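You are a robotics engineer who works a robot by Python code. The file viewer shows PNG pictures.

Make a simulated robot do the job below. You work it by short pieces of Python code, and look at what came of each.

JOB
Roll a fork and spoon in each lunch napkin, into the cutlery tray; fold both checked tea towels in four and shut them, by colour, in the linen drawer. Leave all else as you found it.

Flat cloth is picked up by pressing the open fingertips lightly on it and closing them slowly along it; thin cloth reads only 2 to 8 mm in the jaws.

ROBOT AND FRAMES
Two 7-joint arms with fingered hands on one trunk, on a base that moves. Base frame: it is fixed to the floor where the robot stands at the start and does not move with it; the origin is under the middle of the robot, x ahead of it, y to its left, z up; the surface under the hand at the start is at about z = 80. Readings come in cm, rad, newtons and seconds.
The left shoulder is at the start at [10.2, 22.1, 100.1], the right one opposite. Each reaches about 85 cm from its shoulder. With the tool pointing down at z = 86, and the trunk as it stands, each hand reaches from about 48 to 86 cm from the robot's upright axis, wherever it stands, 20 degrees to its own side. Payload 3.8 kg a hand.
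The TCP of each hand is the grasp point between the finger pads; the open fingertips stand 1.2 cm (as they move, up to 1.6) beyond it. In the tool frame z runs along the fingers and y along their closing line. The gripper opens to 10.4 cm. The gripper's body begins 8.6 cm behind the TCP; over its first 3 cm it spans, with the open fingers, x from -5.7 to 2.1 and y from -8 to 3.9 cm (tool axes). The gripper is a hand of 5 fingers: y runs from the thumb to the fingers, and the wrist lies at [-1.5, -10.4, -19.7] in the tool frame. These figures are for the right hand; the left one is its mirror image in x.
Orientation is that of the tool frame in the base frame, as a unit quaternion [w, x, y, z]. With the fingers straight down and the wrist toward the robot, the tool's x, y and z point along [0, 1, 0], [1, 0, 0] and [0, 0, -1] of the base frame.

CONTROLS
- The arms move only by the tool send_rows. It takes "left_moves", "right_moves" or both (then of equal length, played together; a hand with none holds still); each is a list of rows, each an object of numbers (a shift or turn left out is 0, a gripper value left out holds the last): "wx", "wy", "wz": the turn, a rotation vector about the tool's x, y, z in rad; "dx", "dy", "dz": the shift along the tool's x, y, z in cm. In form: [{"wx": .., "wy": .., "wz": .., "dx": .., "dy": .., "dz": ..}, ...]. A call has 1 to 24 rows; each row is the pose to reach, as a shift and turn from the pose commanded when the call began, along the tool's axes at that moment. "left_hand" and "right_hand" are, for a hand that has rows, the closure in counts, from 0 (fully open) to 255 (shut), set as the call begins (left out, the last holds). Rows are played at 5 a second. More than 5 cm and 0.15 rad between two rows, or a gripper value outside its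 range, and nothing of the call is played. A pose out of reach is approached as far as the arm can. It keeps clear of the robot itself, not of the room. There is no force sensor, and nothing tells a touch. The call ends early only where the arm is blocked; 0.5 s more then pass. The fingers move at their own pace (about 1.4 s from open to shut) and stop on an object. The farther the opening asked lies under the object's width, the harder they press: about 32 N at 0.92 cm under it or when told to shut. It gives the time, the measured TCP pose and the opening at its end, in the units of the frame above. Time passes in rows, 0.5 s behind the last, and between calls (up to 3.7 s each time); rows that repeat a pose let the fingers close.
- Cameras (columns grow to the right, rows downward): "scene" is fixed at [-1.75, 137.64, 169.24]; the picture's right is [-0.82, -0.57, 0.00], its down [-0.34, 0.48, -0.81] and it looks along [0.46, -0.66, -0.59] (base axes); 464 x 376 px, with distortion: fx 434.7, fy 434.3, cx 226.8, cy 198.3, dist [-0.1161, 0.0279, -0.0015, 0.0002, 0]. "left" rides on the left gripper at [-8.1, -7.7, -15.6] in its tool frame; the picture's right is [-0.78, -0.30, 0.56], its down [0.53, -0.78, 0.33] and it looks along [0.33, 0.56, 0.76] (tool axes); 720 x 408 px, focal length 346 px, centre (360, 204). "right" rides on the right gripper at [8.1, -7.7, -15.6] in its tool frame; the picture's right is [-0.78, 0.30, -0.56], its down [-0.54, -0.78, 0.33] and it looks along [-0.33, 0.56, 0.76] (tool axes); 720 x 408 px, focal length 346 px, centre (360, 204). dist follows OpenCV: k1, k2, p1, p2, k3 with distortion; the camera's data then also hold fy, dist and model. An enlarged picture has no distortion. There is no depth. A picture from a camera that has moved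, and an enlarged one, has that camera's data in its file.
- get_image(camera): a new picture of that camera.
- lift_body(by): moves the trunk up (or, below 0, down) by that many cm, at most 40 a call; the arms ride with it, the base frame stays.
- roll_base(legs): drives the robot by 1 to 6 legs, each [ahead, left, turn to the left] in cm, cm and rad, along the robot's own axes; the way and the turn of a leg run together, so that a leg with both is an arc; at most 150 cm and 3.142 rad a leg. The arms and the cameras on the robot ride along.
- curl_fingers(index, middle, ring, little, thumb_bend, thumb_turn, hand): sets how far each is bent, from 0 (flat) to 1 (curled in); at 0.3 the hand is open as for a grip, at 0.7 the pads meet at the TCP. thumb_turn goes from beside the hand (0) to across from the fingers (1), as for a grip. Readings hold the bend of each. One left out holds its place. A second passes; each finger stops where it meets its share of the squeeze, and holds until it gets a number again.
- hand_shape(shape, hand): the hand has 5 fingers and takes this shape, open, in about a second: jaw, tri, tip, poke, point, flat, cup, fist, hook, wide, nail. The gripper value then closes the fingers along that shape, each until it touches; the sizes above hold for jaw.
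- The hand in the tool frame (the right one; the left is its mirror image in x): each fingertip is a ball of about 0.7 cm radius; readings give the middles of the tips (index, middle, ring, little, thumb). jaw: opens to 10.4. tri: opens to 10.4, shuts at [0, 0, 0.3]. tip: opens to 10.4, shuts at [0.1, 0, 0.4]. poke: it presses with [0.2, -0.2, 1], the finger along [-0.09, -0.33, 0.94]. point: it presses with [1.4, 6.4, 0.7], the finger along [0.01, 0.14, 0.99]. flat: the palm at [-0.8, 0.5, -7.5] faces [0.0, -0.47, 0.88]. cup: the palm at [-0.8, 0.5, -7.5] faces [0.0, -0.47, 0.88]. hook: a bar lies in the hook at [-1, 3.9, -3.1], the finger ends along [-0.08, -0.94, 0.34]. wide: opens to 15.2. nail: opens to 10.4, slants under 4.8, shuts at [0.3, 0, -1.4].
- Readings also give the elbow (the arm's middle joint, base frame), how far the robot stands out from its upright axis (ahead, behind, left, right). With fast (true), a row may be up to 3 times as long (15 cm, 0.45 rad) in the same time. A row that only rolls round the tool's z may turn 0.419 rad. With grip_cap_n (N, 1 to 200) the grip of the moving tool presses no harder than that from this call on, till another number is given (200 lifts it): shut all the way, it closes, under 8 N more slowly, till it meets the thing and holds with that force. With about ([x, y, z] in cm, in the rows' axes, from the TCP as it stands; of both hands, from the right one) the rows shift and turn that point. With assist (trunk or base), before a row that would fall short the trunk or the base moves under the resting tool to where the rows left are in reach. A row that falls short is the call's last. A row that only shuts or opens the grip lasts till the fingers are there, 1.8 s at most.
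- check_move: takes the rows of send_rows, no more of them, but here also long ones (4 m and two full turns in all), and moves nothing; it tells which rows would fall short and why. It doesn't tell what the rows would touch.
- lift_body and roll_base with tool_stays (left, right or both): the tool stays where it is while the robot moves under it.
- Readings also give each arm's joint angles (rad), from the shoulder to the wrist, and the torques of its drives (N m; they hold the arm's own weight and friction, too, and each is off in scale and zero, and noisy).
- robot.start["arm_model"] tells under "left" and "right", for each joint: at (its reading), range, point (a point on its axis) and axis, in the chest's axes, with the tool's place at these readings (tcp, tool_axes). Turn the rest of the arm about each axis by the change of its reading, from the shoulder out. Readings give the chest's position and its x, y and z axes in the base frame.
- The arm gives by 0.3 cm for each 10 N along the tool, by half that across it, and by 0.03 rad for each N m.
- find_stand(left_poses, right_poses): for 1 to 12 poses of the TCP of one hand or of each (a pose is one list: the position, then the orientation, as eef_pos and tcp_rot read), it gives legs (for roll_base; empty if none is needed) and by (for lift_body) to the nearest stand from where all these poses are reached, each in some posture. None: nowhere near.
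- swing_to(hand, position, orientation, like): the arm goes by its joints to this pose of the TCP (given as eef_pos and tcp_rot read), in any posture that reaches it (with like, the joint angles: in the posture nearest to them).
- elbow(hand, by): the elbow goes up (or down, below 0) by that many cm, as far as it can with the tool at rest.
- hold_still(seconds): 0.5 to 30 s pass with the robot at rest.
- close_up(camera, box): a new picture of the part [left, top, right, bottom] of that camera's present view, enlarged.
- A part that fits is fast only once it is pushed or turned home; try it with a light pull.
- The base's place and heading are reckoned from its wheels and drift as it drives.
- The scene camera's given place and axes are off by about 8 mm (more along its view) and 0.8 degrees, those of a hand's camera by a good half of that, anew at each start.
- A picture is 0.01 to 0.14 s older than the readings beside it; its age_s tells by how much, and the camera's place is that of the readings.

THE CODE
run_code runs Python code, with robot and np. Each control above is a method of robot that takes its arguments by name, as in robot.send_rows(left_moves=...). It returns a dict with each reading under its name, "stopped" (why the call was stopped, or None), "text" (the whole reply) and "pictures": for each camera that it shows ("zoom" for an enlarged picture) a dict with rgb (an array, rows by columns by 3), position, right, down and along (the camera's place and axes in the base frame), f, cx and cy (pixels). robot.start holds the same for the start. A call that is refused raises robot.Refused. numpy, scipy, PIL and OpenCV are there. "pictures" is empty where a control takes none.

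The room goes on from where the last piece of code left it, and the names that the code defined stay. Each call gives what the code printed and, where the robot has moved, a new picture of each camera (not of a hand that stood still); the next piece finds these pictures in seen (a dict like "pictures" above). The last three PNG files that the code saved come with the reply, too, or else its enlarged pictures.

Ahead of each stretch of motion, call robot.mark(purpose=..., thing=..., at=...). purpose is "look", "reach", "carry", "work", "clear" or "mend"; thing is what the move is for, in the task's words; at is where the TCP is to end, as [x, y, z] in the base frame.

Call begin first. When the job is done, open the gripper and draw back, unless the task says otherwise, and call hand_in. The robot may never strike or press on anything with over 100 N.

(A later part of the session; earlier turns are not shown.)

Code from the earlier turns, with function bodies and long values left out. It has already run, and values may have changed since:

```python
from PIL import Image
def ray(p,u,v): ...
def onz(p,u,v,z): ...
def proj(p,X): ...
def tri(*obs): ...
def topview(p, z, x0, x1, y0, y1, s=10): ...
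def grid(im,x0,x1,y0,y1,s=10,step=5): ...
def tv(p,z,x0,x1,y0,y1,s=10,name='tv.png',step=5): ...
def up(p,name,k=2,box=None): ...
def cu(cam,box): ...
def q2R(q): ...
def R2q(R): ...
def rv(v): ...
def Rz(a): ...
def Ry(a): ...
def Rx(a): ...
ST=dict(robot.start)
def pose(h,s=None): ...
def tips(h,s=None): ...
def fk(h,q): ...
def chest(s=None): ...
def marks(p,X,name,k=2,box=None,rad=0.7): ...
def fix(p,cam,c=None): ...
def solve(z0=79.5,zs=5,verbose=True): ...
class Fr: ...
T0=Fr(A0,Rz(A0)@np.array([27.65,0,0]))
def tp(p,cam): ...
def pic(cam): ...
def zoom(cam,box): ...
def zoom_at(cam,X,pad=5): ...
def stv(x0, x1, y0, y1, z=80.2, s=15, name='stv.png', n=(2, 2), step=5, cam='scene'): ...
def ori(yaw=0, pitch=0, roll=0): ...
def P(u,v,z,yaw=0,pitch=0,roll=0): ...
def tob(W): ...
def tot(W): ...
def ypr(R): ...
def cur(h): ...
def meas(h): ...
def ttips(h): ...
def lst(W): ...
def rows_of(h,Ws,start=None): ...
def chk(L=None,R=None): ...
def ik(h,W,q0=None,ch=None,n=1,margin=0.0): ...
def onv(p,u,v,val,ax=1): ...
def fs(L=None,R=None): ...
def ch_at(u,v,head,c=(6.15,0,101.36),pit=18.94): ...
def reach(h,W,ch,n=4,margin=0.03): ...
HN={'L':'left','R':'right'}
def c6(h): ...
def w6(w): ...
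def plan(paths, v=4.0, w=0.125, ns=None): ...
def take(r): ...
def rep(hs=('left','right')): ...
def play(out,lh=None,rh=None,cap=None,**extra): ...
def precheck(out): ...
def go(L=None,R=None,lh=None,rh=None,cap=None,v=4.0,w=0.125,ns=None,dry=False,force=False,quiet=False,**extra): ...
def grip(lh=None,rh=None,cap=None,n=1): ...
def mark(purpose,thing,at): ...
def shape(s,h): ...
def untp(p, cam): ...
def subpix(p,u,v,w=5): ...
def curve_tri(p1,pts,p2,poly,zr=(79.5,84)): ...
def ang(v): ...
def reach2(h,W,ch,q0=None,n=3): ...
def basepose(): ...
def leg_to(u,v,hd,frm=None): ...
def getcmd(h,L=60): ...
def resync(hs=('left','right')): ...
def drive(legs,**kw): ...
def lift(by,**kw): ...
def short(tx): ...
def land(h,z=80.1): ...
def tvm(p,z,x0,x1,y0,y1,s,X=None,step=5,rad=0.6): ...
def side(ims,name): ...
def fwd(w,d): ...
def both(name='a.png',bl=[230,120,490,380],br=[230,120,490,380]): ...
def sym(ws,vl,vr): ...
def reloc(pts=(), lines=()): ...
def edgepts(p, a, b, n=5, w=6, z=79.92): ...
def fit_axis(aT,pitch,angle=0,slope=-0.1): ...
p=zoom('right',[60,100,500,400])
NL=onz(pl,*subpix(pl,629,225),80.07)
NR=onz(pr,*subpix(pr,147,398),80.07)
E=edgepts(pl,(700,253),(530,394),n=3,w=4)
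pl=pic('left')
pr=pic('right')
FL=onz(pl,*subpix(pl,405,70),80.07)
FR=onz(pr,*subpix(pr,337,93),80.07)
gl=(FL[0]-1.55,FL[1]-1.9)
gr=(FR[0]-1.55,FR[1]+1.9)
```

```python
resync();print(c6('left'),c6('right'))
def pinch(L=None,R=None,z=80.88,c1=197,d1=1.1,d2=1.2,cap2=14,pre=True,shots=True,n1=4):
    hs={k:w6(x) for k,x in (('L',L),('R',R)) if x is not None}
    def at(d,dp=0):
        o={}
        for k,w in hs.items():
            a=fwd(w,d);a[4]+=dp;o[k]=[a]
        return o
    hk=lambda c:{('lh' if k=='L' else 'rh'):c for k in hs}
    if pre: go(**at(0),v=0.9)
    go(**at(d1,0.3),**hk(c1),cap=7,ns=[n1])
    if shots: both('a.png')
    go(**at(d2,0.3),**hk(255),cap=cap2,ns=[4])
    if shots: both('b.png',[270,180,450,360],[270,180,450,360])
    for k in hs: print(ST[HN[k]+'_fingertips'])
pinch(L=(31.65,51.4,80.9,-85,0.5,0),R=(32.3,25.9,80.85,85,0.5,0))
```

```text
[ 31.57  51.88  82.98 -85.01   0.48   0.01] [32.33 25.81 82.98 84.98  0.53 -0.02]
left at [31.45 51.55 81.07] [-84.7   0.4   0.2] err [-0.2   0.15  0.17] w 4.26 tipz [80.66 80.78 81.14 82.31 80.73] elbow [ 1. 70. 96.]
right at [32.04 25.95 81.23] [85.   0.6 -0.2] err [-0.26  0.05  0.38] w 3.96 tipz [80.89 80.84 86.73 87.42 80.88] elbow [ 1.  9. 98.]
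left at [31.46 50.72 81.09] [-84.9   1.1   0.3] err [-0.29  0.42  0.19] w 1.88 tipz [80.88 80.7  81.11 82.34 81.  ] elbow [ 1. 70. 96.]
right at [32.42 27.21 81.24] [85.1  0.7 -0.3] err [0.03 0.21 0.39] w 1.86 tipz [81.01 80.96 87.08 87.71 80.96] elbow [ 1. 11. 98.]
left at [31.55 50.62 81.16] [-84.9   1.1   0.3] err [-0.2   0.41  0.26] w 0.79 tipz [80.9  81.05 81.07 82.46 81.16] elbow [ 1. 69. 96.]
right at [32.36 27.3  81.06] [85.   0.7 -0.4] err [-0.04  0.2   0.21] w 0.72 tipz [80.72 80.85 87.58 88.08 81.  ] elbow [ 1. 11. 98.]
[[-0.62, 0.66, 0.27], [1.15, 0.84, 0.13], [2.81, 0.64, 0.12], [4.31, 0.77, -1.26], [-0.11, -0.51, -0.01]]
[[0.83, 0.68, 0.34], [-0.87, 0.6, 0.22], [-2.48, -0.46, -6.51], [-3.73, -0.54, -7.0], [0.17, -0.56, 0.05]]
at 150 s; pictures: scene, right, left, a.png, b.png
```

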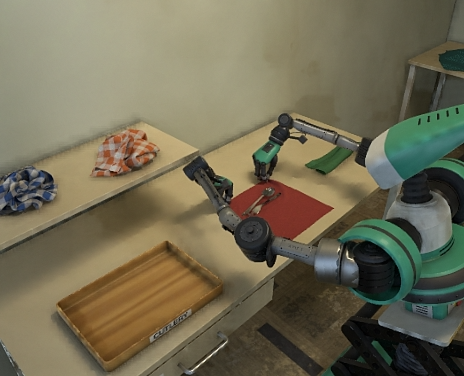

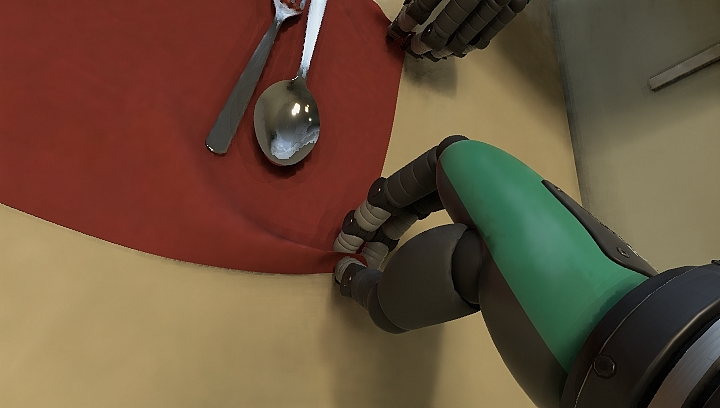

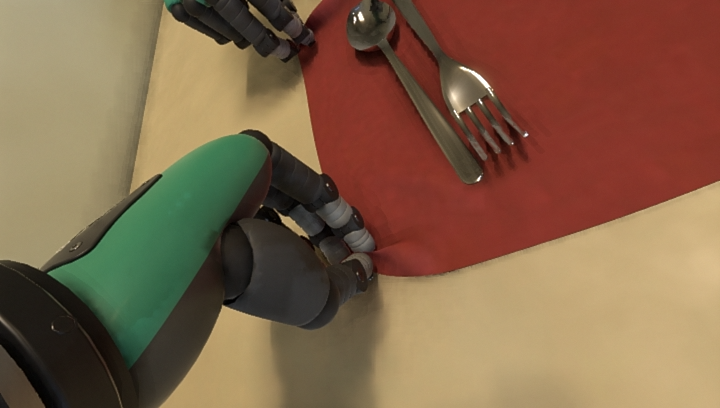

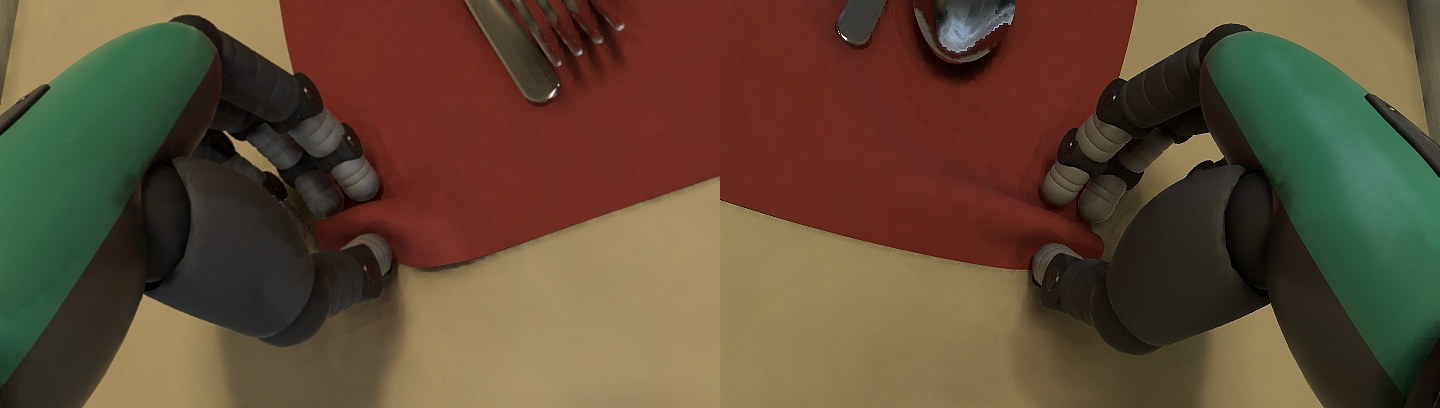

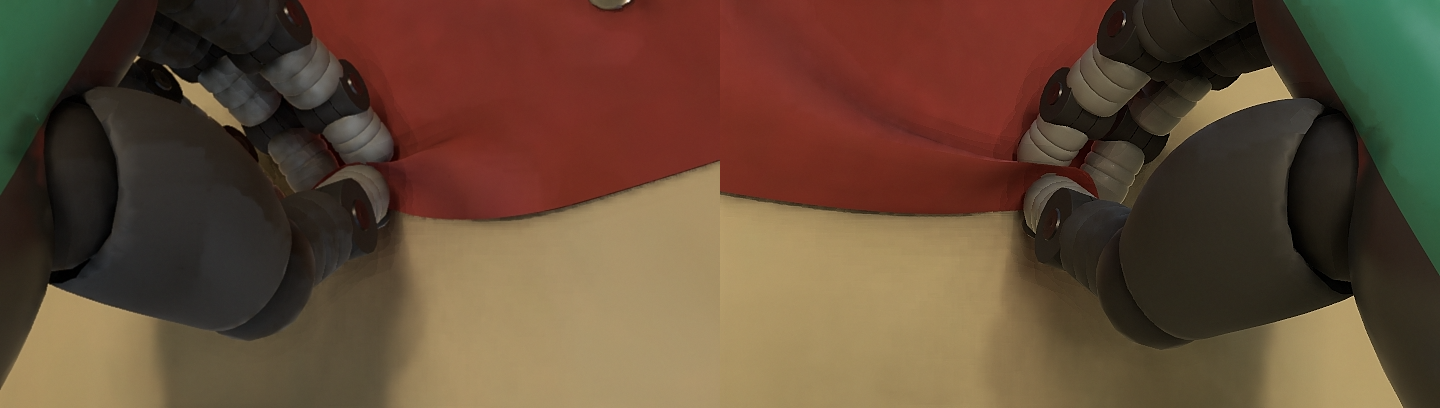

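```python
mark('work','red napkin',(18.6,27.2,82.7))
go(L=[(29.8,50.3,84.4,-84,2,3),(25.4,50.3,86.8,-82,2,10),(21.2,50.3,86.0,-80,2,20),(18.1,50.3,82.7,-78,2,30)],
   R=[(30.6,27.1,84.3,84,2,-3),(26.2,27.1,86.7,82,2,-10),(21.9,27.1,86.0,80,2,-20),(18.6,27.1,82.8,78,2,-30)],v=1.7)
side([Image.fromarray(pic('left')['rgb']),Image.fromarray(pic('right')['rgb'])],'a.png')
s=zoom('scene',[215,150,345,250]);up(s,'b.png',2)
```

```text
left at [18.25 50.16 82.63] [-77.9   2.   30.1] err [ 0.15 -0.14 -0.07] w 0.0 tipz [81.96 82.85 84.03 85.86 82.41] elbow [-12.  86.  94.]
right at [19.06 27.16 82.37] [ 78.2   2.1 -30.3] err [ 0.46  0.06 -0.43] w 0.39 tipz [81.7  82.65 89.22 90.27 82.19] elbow [-12.  -7.  97.]
at 153 s; pictures: scene, right, left, a.png, b.png
```

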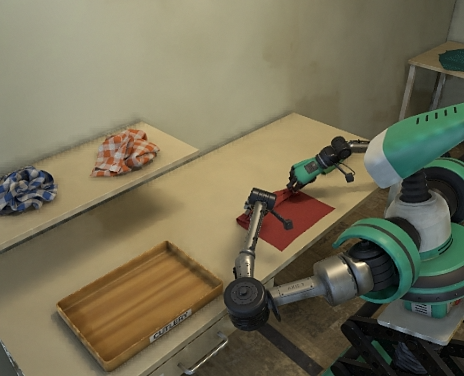

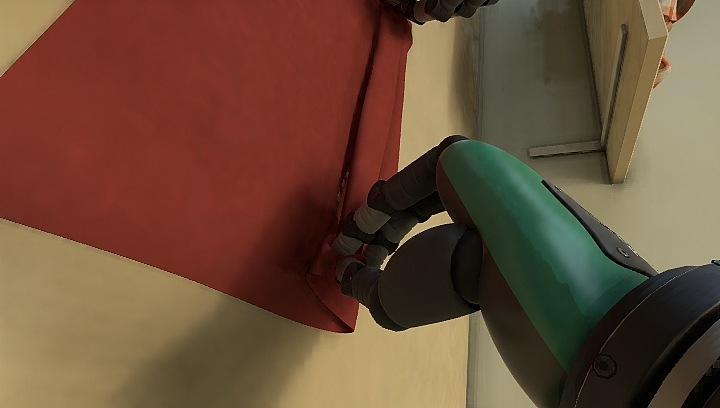

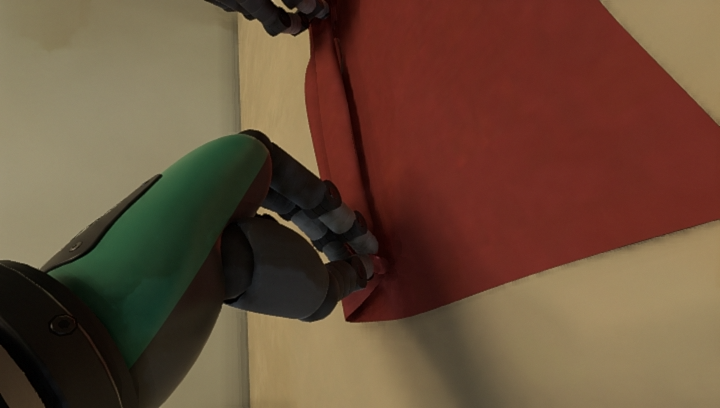

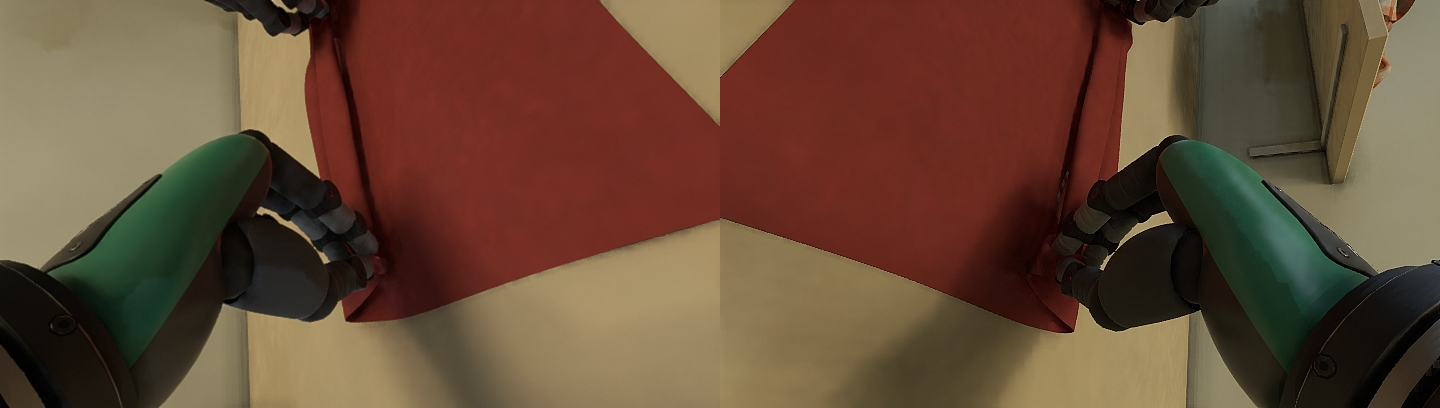

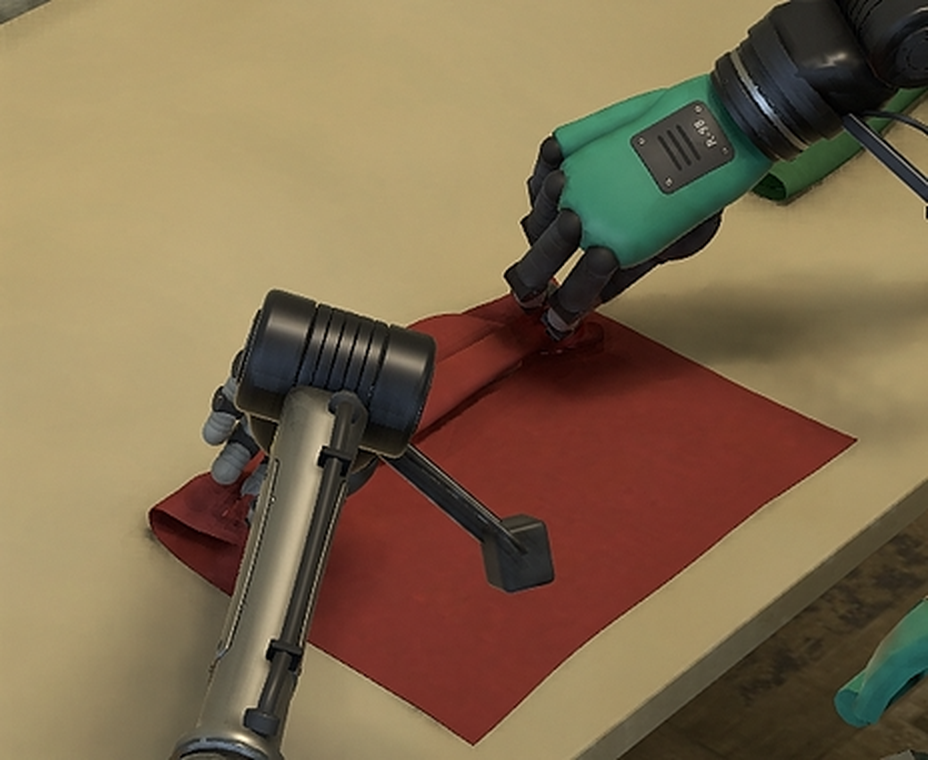

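```python
go(L=[(17.2,50.3,82.3,-78,2,30)],R=[(17.4,27.1,82.5,78,2,-30)],ns=[2])
mark('clear','red napkin',(8,27,85))
go(L=[(16.8,50.8,82.3,-78,2,30)],R=[(17.0,26.7,82.5,78,2,-30)],lh=160,rh=160,cap=200,ns=[2])
mark('reach','red napkin',(6.5,27.5,81))
go(L=[(13.5,51.5,86,-70,2,18),(8,51.3,85.5,-35,1,3),(6.8,50.6,83,-4,0.5,0)],R=[(13.5,26,86,70,2,-18),(8,26.5,85.5,35,1,-3),(6.8,27.3,83,4,0.5,0)],lh=146,rh=146,v=3)
s=zoom('scene',[215,150,345,250]);up(s,'b.png',2)
side([tvm(pic('left'),80.1,-2,30,36,58,24,land('left')),tvm(pic('right'),80.1,-2,30,19,41,24,land('right'))],'a.png')
```

```text
left at [17.29 50.19 82.07] [-78.    1.9  30.1] err [ 0.09 -0.11 -0.23] w 0.0 tipz [81.4  82.29 83.47 85.3  81.85] elbow [-12.  86.  94.]
right at [17.73 26.99 82.16] [ 78.2   2.1 -30.3] err [ 0.33 -0.11 -0.34] w 0.39 tipz [81.49 82.44 89.01 90.06 81.98] elbow [-13.  -8.  96.]
left at [16.76 50.65 82.17] [-77.9   2.   30.1] err [-0.04 -0.15 -0.13] w 4.05 tipz [81.63 82.53 83.6  85.41 81.78] elbow [-13.  86.  94.]
right at [17.02 26.78 82.44] [ 78.2   2.  -30.2] err [ 0.02  0.08 -0.06] w 4.08 tipz [81.79 82.56 88.4  89.53 82.11] elbow [-14.  -8.  96.]
left at [ 6.82 50.59 83.09] [-3.8  0.4 -0. ] err [ 0.02 -0.01  0.09] w 4.5 tipz [82.76 82.78 82.99 84.28 82.73] elbow [-9. 84. 94.]
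right at [ 6.66 27.48 83.1 ] [ 3.8  0.7 -0. ] err [-0.14  0.18  0.1 ] w 4.48 tipz [82.72 82.65 88.56 89.22 82.76] elbow [-11.  -7.  98.]
at 158 s; pictures: scene, right, left, b.png, a.png
```

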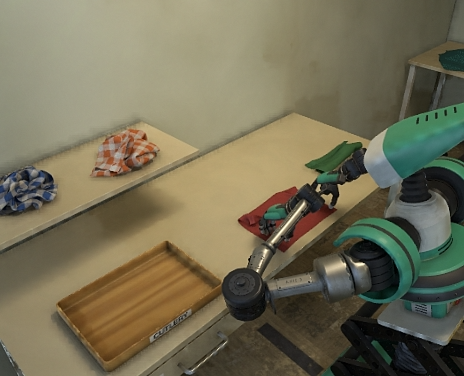

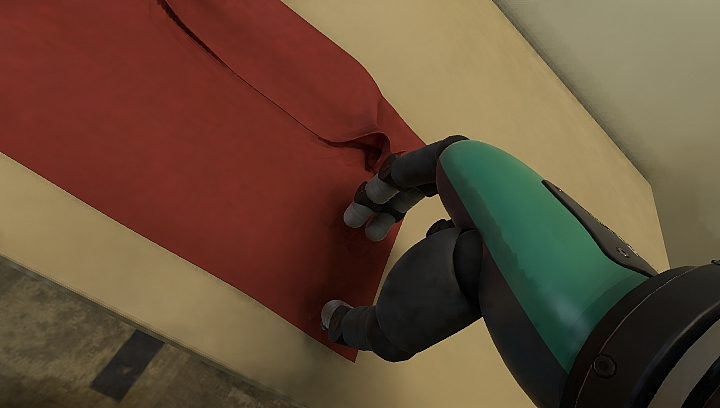

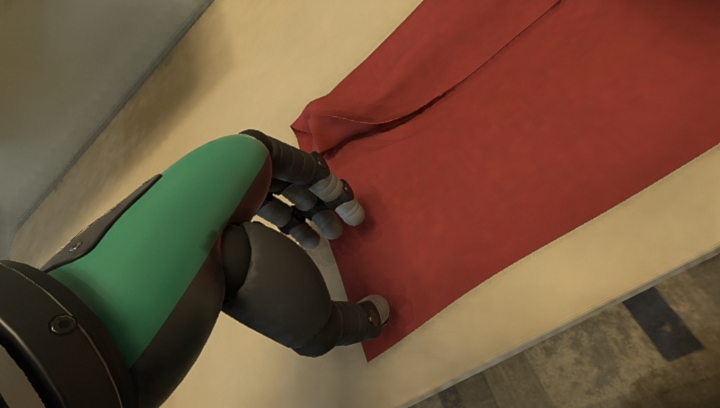

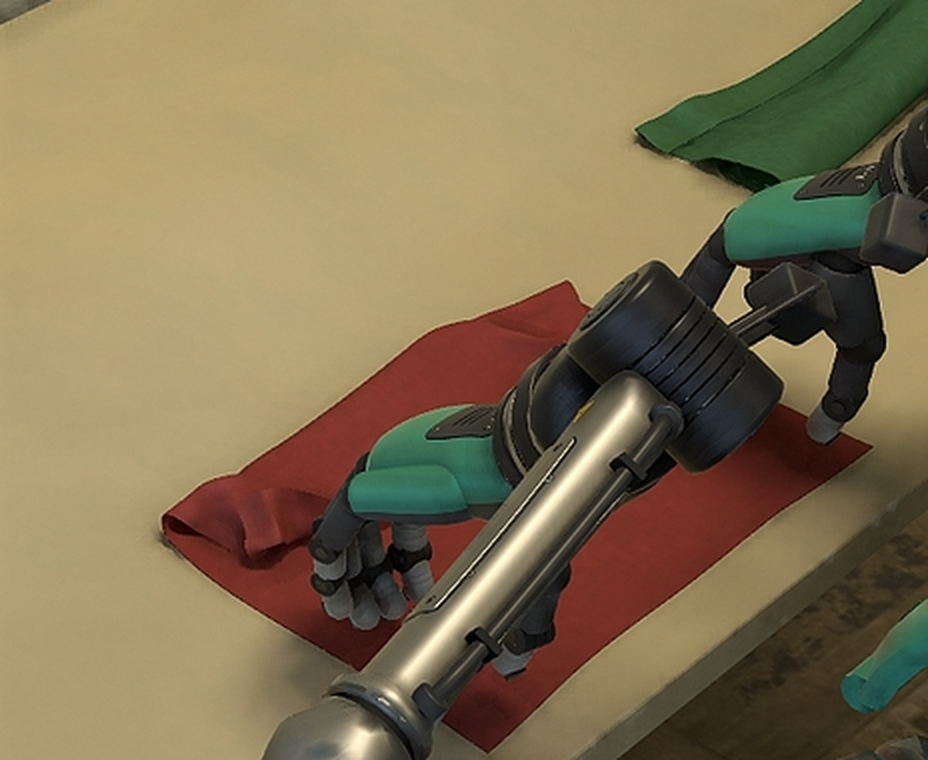

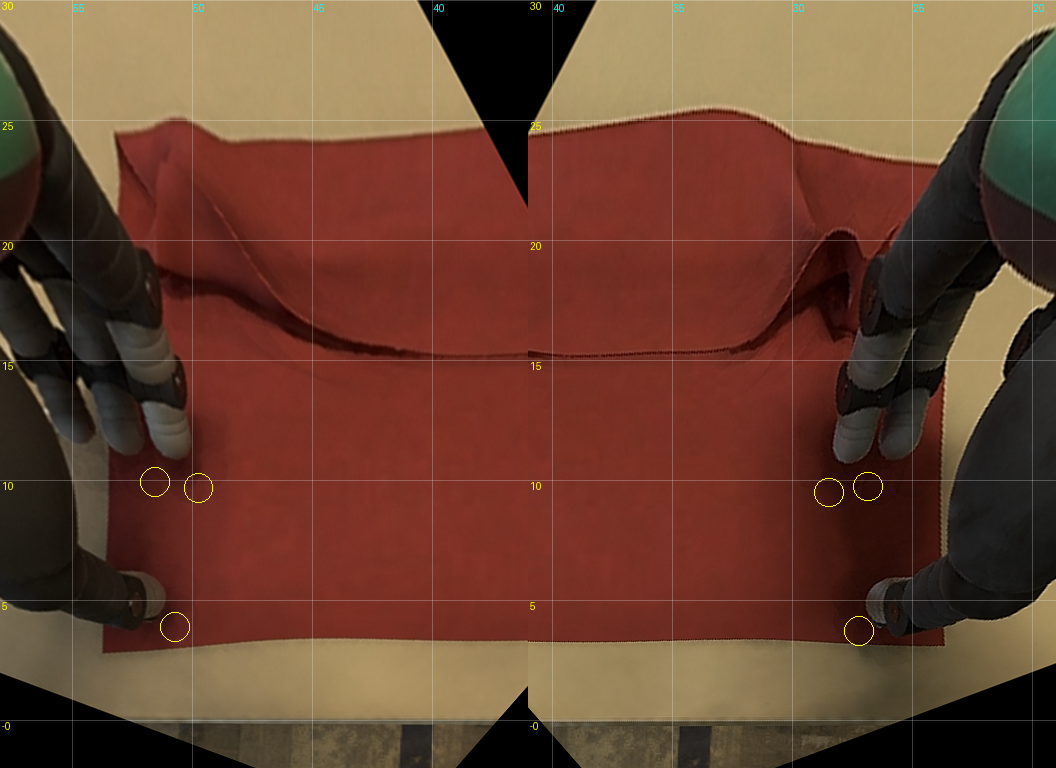

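```python
go(L=[(5.1,50.5,82,-4,0.5,0),(5.1,50.5,80.88,-4,0.5,0)],R=[(5.3,27.2,82,4,0.5,0),(5.3,27.2,80.85,4,0.5,0)],v=[2,0.8])
pinch(L=(5.1,50.5,80.88,-4,0.5,0),R=(5.3,27.2,80.85,4,0.5,0),pre=False)
```

```text
left hand would fall short: row 1, 2, 3 (row 1: joint 4 at its end (1 is at the shoulder); short by 1.3 cm and 0.0 rad; the last pose is in reach with the trunk moved by 5.0 cm; with assist the robot looks for a place from which the rows are in reach)
right hand would fall short: row 1, 2, 3 (row 1: joint 4 at its end (1 is at the shoulder); short by 1.4 cm and 0.0 rad; the last pose is in reach with the trunk moved by 5.0 cm; with assist the robot looks for a place from which the rows are in reach)
left fingertips at the last pose, as now bent (base frame): [[44.7, 42.7, 80.5], [45.2, 44.4, 80.5], [45.6, 46.0, 80.8], [46.0, 47.4, 82.1], [39.1, 44.8, 80.5]]
right fingertips at the last pose, as now bent (base frame): [[41.0, 21.5, 80.5], [40.9, 19.9, 80.5], [37.0, 18.6, 86.3], [36.8, 17.5, 87.0], [35.1, 21.3, 80.5]]
Traceback (most recent call last):
  File "code97", line 2, in <module>
    go(L=[(5.1,50.5,82,-4,0.5,0),(5.1,50.5,80.88,-4,0.5,0)],R=[(5.3,27.2,82,4,0.5,0),(5.3,27.2,80.85,4,0.5,0)],v=[2,0.8])
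    ~~^^^^^^^^^^^^^^^^^^^^^^^^^^^^^^^^^^^^^^^^^^^^^^^^^^^^^^^^^^^^^^^^^^^^^^^^^^^^^^^^^^^^^^^^^^^^^^^^^^^^^^^^^^^^^^^^^^^
  File "code14", line 68, in go
    if 'fall short' in tx and not force: print(tx);raise Exception('would fall short')
                                                   ^^^^^^^^^^^^^^^^^^^^^^^^^^^^^^^^^^^
Exception: would fall short
at 158 s; pictures: scene
```

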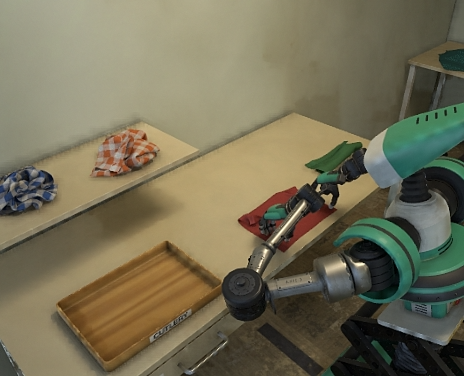

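```python
lift(7,tool_stays='both')
print(ST['chest position'],ST['chest axes'],ST['trunk travel left (down, up)'],basepose())
go(L=[(5.1,50.5,82,-4,0.5,0),(5.1,50.5,80.88,-4,0.5,0)],R=[(5.3,27.2,82,4,0.5,0),(5.3,27.2,80.85,4,0.5,0)],v=[2,0.8])
pinch(L=(5.1,50.5,80.88,-4,0.5,0),R=(5.3,27.2,80.85,4,0.5,0),pre=False)
```

```text
stopped None chest [-34.54  39.56 109.25] [0.9602, -0.1781, -0.215] t 160.2
left at [ 6.73 50.6  82.8 ] [-4.   0.3  0. ] err [-0.06  0.01 -0.16] w 4.5 tipz [82.47 82.49 82.7  83.99 82.44] elbow [-13.  84. 101.]
right at [ 6.71 27.36 82.95] [4.  0.4 0.1] err [-0.03  0.04 -0.03] w 4.5 tipz [82.55 82.48 88.41 89.07 82.63] elbow [-14.  -6. 104.]
[1.04, 40.22, 109.25] [[0.9602, -0.1781, -0.215], [0.1823, 0.9832, 0.0], [0.2114, -0.0392, 0.9766]] [-16.9, 28.7] (np.float64(-38.23758761918401), np.float64(39.53072581758336), np.float64(-0.35432230540248355))
left at [ 5.04 50.34 81.2 ] [-3.9  0.6 -0.2] err [-0.06 -0.16  0.32] w 4.5 tipz [80.88 80.97 81.1  82.39 80.98] elbow [-14.  84. 100.]
right at [ 5.28 27.31 81.22] [4.  0.5 0. ] err [-0.02  0.11  0.37] w 4.51 tipz [80.83 80.93 86.68 87.34 80.98] elbow [-15.  -6. 103.]
left at [ 6.1  50.42 81.03] [-4.1  0.8 -0.1] err [-0.1  -0.    0.15] w 2.43 tipz [80.79 80.82 80.94 82.28 80.86] elbow [-13.  84. 100.]
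right at [ 6.32 27.31 81.07] [4.1 1.  0.1] err [-0.08  0.03  0.22] w 2.62 tipz [80.84 80.85 87.25 87.86 80.97] elbow [-15.  -6. 103.]
left at [ 6.4  50.34 81.15] [-3.9  1.  -0.2] err [ 0.1  -0.08  0.27] w 0.58 tipz [80.84 80.96 81.02 82.34 81.  ] elbow [-13.  84. 100.]
right at [ 6.43 27.43 81.14] [4.  1.3 0.1] err [-0.07  0.14  0.29] w 0.96 tipz [80.84 80.75 87.62 88.09 81.17] elbow [-15.  -6. 103.]
[[-0.62, 0.68, 0.32], [1.18, 0.47, 0.19], [2.8, 0.4, 0.13], [4.39, 0.46, -1.2], [-0.09, -0.68, 0.14]]
[[0.82, 1.04, 0.32], [-0.88, 0.98, 0.41], [-2.54, -0.43, -6.49], [-3.74, -0.61, -6.97], [0.1, -0.41, -0.04]]
at 165 s; pictures: scene, right, left, a.png, b.png
```

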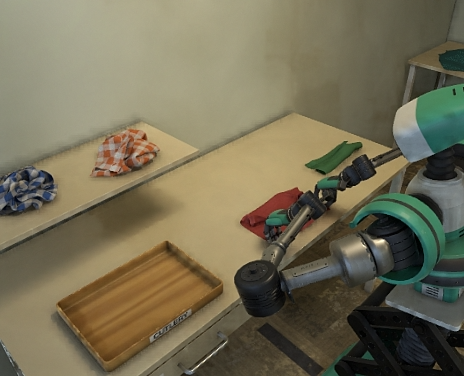

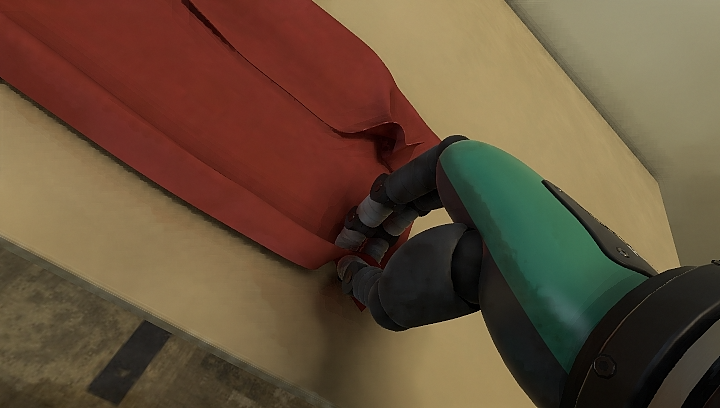

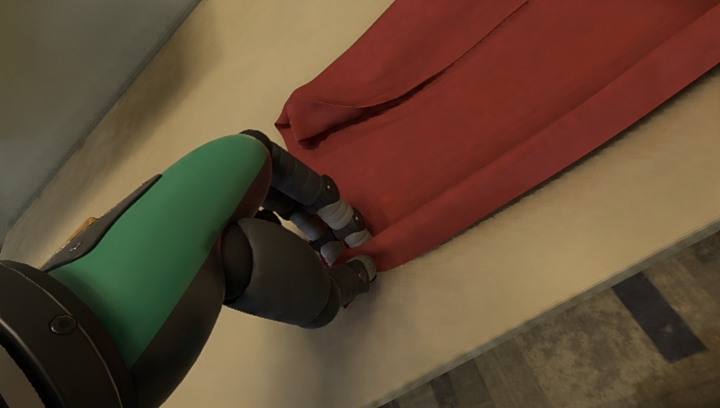

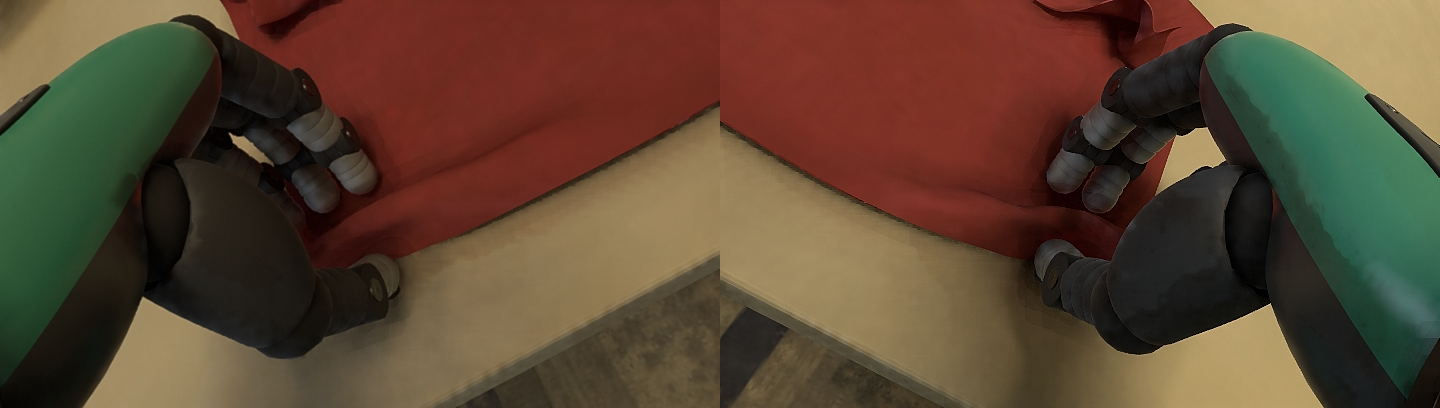

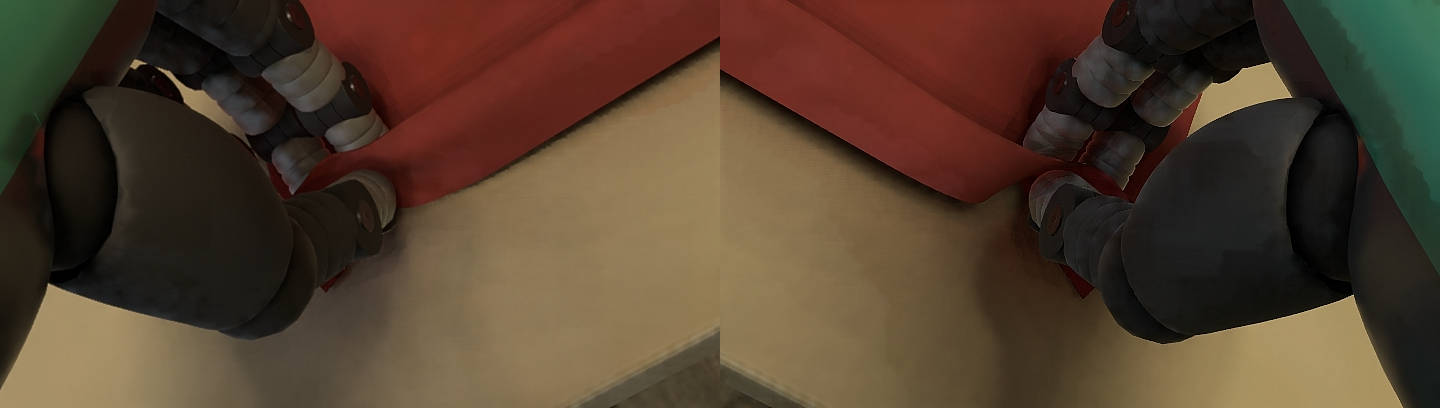

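```python
mark('work','red napkin',(29,27.3,82.3))
go(**sym([(8.5,85,4,0,0),(14.5,89.3,4,-6,0),(21,90,4,-13,0),(26.3,86.8,4,-20,0),(29.2,82.3,4,-25,0)],50.42,27.29),v=[2,2.5,2.5,2.2,1.8])
side([Image.fromarray(pic('left')['rgb']),Image.fromarray(pic('right')['rgb'])],'a.png')
s=zoom('scene',[215,150,345,250]);up(s,'b.png',2)
```

```text
left at [29.18 50.29 82.19] [ -4.  -24.8  -0.1] err [-0.02 -0.13 -0.11] w 0.0 tipz [81.51 81.8  82.09 83.25 82.35] elbow [ -2.  66. 104.]
right at [29.4  27.2  82.23] [  4.  -25.    0.1] err [ 0.2  -0.09 -0.07] w 0.8 tipz [81.5  81.66 88.29 88.79 82.33] elbow [ -2.  13. 105.]
at 168 s; pictures: scene, right, left, a.png, b.png
```

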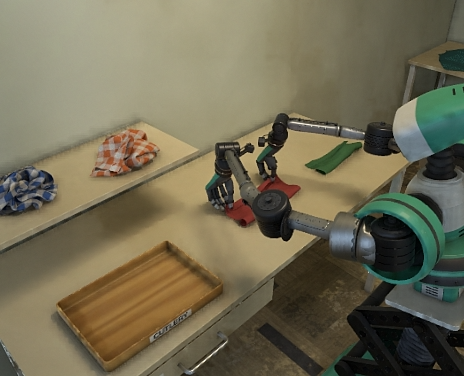

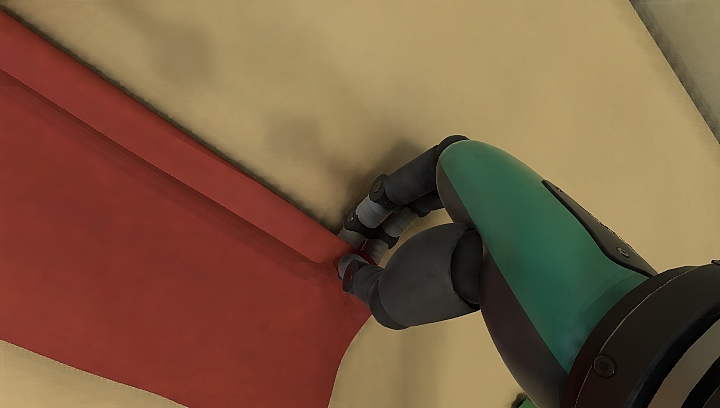

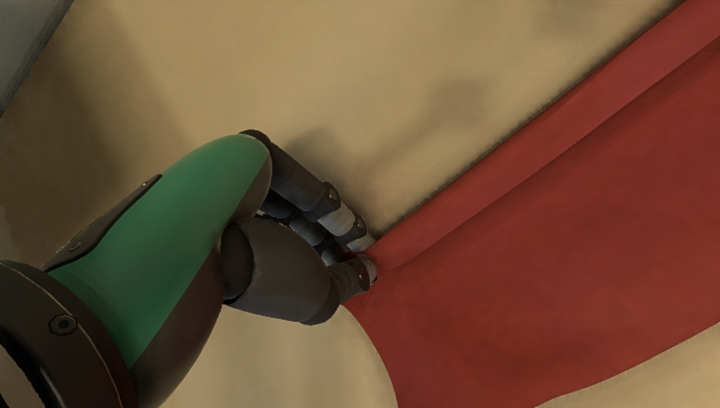

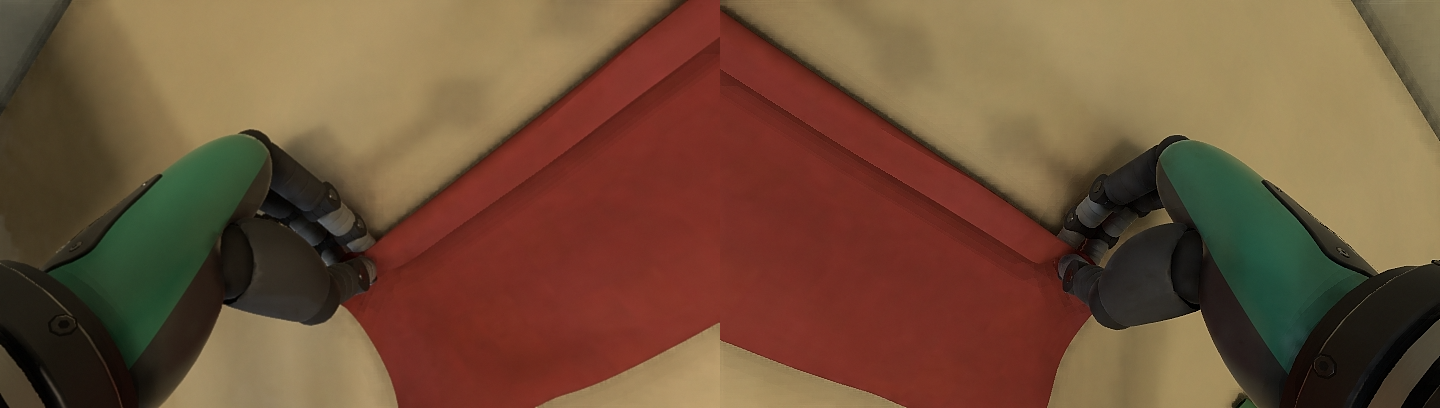

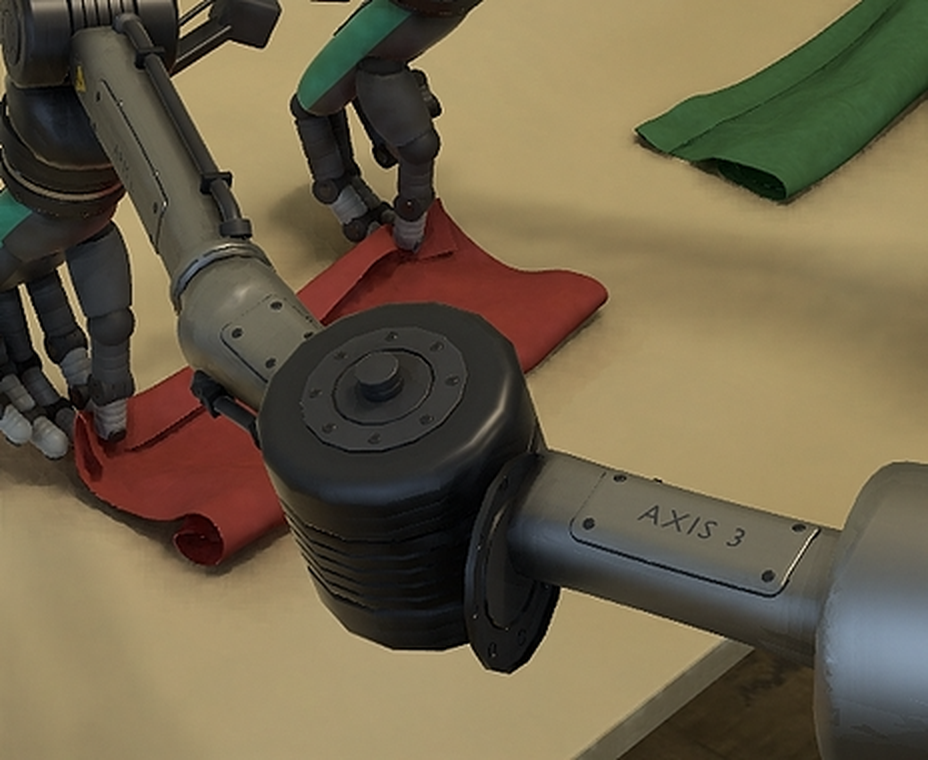

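```python
mark('clear','red napkin',(31,27.3,86))
grip(lh=190,rh=190,cap=200)
go(L=[(31.5,50.4,83.2,-4,-16,0),(29.5,49,87.5,-4,-5,0)],R=[(31.5,27.2,83.2,4,-16,0),(29.5,24,87.5,4,-5,0)],v=2.5,quiet=True)
side([tvm(pic('left'),80.6,14,36,36,58,26),tvm(pic('right'),80.6,14,36,19,41,26)],'c.png')
mark('reach','red roll',(22,38.7,81.5))
go(L=[(25,44,89,-2,0,0),(22.3,38.7,87,0,0,0)],R=[(25,8,90,2,0,0),(22.3,-7,87,0,0,0)],lh=55,rh=55)
side([tvm(pic('left'),80.8,12,36,20,48,22,land('left')),tvm(pic('right'),80.8,12,36,-16,12,22,land('right'))],'a.png')
s=zoom('scene',[215,120,385,250]);up(s,'b.png',2)
```

```text
left at [29.18 50.31 82.18] [ -4.1 -24.8  -0.1] err [-0.02 -0.11 -0.12] w 2.75 tipz [80.97 81.   81.19 82.28 82.81] elbow [ -2.  66. 104.]
right at [29.4  27.22 82.26] [  4.1 -24.9  -0. ] err [ 0.2  -0.07 -0.04] w 2.6 tipz [81.05 81.06 87.67 88.23 82.97] elbow [ -2.  13. 105.]
left at [22.27 38.64 87.19] [-0.3  0.2  0.1] err [-0.03 -0.06  0.19] w 8.1 tipz [86.74 86.79 87.2  88.69 86.93] elbow [ -3.  69. 103.]
right at [22.36 -6.85 87.03] [ 0.3  0.2 -0.1] err [0.06 0.15 0.03] w 8.38 tipz [86.67 86.64 92.64 93.26 86.68] elbow [-21. -10. 107.]
at 173 s; pictures: scene, right, left, c.png, a.png, b.png
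```

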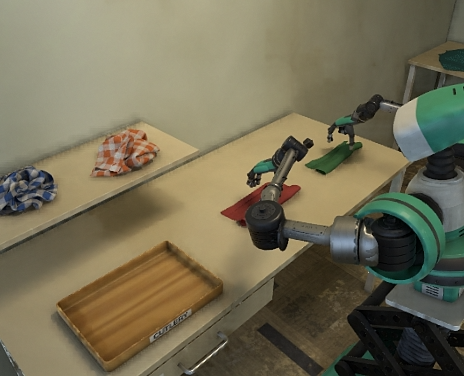

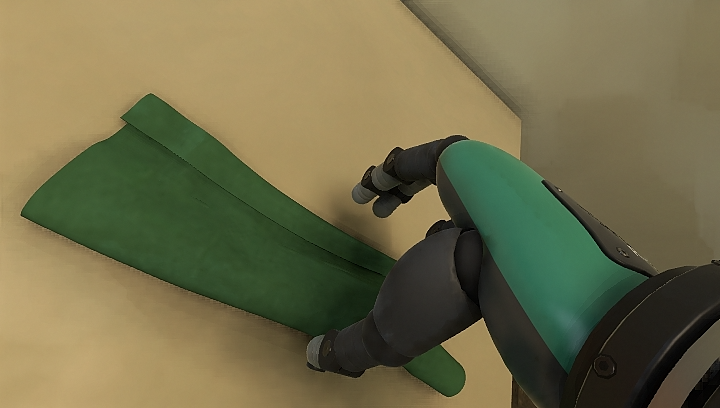

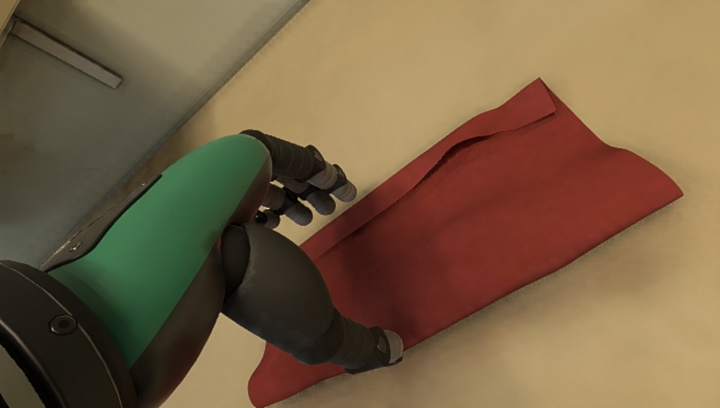

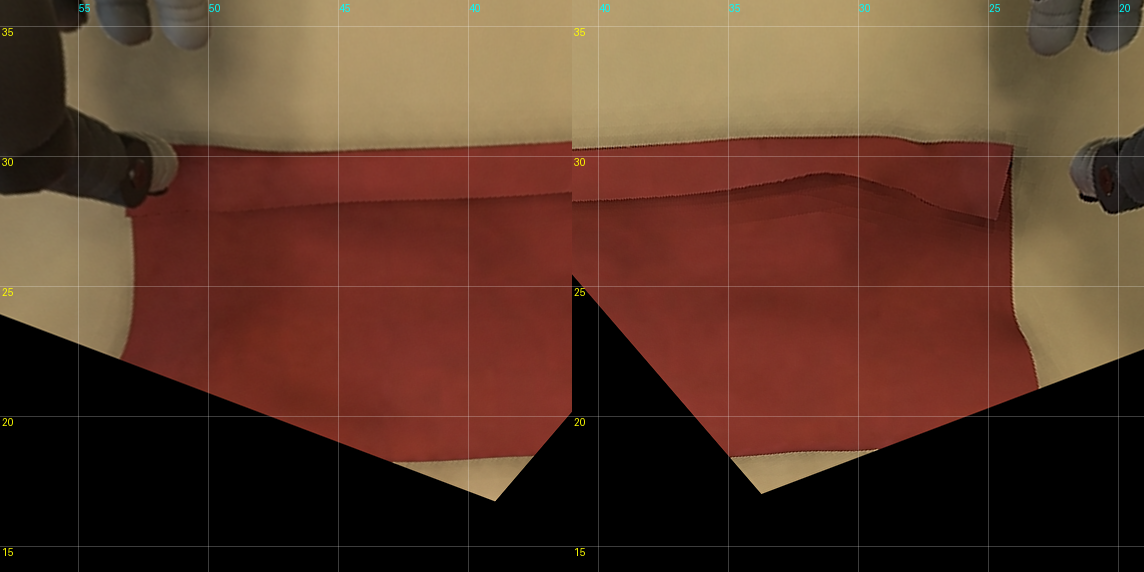

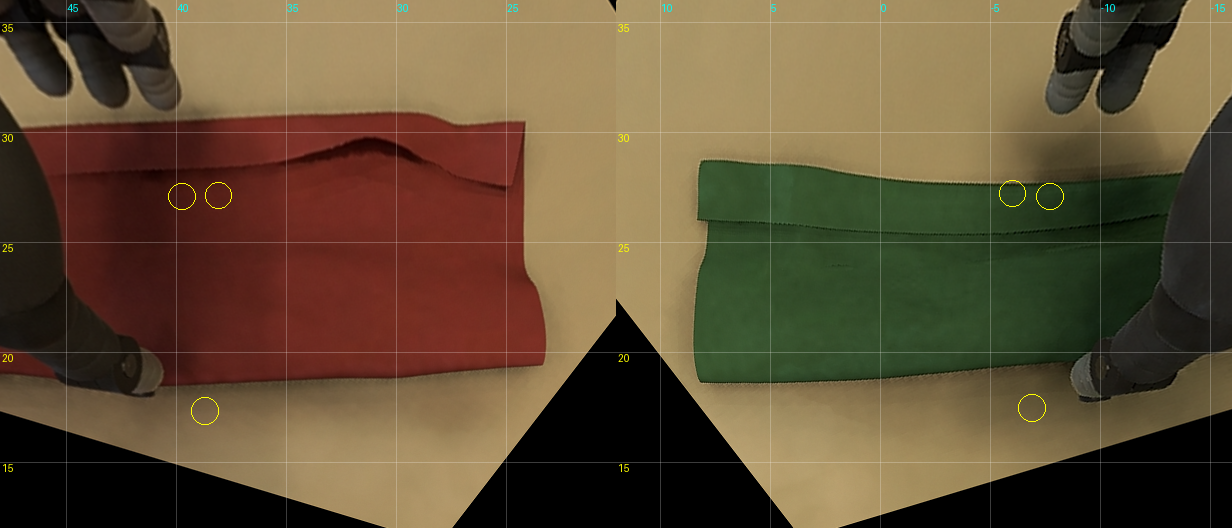

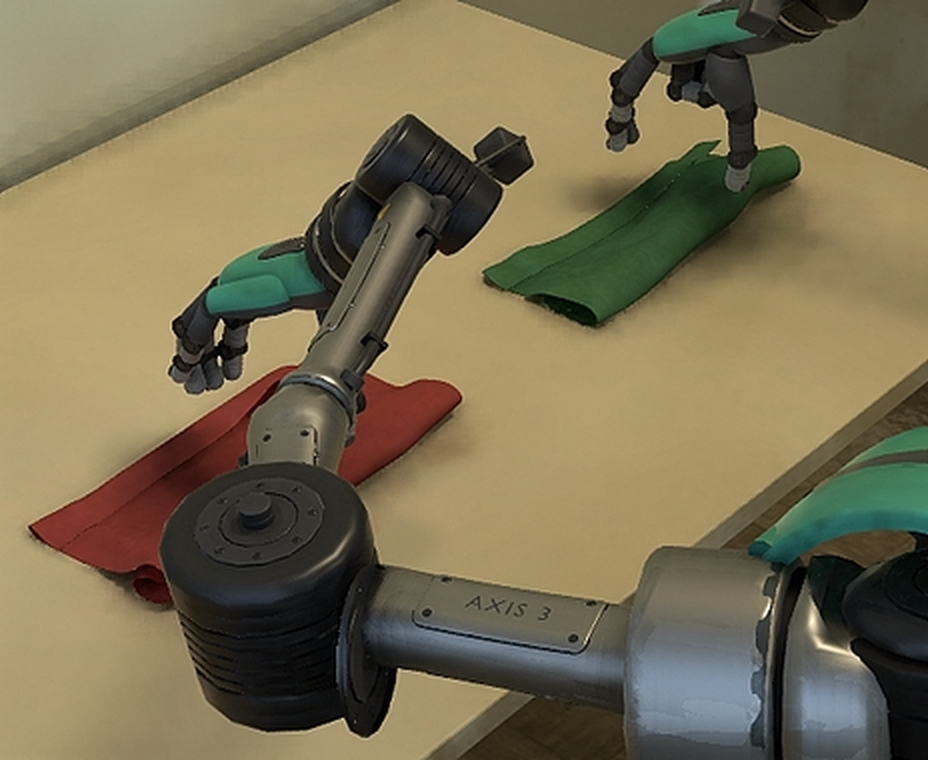

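```python
import inspect, time
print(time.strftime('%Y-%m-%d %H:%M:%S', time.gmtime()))
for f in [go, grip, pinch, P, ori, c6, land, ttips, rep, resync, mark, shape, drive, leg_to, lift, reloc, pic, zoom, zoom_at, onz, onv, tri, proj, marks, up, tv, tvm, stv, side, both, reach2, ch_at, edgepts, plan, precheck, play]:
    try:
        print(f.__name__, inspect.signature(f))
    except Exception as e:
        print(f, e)
rep()
both('b0')
```

```text
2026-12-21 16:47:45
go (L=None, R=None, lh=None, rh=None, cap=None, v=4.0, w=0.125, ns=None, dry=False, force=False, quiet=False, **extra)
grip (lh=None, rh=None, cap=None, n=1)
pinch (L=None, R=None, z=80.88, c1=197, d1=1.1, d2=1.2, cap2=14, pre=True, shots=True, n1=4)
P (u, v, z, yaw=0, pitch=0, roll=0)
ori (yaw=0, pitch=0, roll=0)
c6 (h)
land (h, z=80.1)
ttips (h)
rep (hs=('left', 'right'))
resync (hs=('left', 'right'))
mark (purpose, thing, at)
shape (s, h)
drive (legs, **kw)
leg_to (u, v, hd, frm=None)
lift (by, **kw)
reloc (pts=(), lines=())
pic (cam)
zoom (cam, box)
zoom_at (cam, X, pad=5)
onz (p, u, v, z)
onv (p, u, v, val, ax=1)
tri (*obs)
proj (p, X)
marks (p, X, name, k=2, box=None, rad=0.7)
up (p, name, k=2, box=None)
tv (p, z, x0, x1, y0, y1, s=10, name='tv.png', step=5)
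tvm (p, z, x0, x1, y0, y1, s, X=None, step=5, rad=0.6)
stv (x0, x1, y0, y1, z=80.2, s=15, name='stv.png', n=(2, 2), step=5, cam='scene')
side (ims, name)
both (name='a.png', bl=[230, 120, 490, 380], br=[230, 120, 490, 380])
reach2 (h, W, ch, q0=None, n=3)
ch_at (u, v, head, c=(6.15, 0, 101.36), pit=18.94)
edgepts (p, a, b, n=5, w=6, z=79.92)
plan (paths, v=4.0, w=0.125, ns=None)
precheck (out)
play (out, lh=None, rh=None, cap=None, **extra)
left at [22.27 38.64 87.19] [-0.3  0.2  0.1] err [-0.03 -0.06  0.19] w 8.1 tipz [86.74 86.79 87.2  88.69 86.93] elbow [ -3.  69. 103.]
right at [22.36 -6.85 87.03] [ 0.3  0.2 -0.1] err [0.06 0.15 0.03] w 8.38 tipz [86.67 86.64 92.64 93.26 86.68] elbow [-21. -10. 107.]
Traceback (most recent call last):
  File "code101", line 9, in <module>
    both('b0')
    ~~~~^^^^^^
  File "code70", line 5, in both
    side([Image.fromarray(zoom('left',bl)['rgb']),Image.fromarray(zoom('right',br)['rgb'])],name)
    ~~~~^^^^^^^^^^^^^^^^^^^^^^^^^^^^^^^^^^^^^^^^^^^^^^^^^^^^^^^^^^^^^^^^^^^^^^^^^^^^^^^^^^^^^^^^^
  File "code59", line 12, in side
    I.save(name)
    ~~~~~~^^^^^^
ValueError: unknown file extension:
at 173 s; pictures: 543_zoom.png, 544_zoom.png
```

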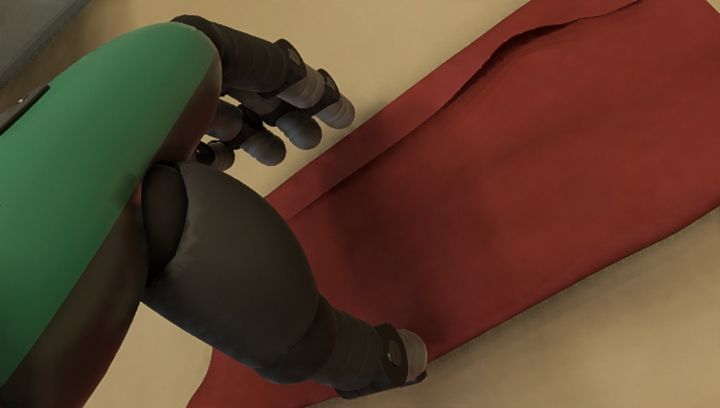

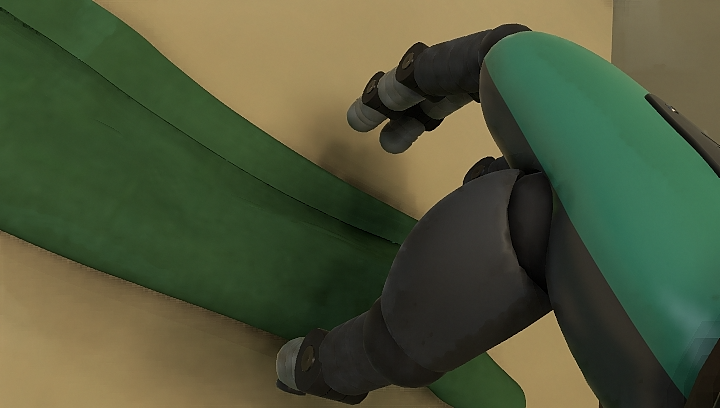

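```python
pl=pic('left'); pr=pic('right'); ps=pic('scene')
side([Image.fromarray(pl['rgb']),Image.fromarray(pr['rgb'])],'a.png')
up(ps,'s.png',k=3)
a=tvm(pl,80.5,10,38,18,58,16,X=land('left'))
b=tvm(pr,80.5,10,38,-26,14,16,X=land('right'))
print(type(a))
side([a,b],'t.png')
```

```text
<class 'PIL.Image.Image'>
at 173 s; pictures: a.png, s.png, t.png
```

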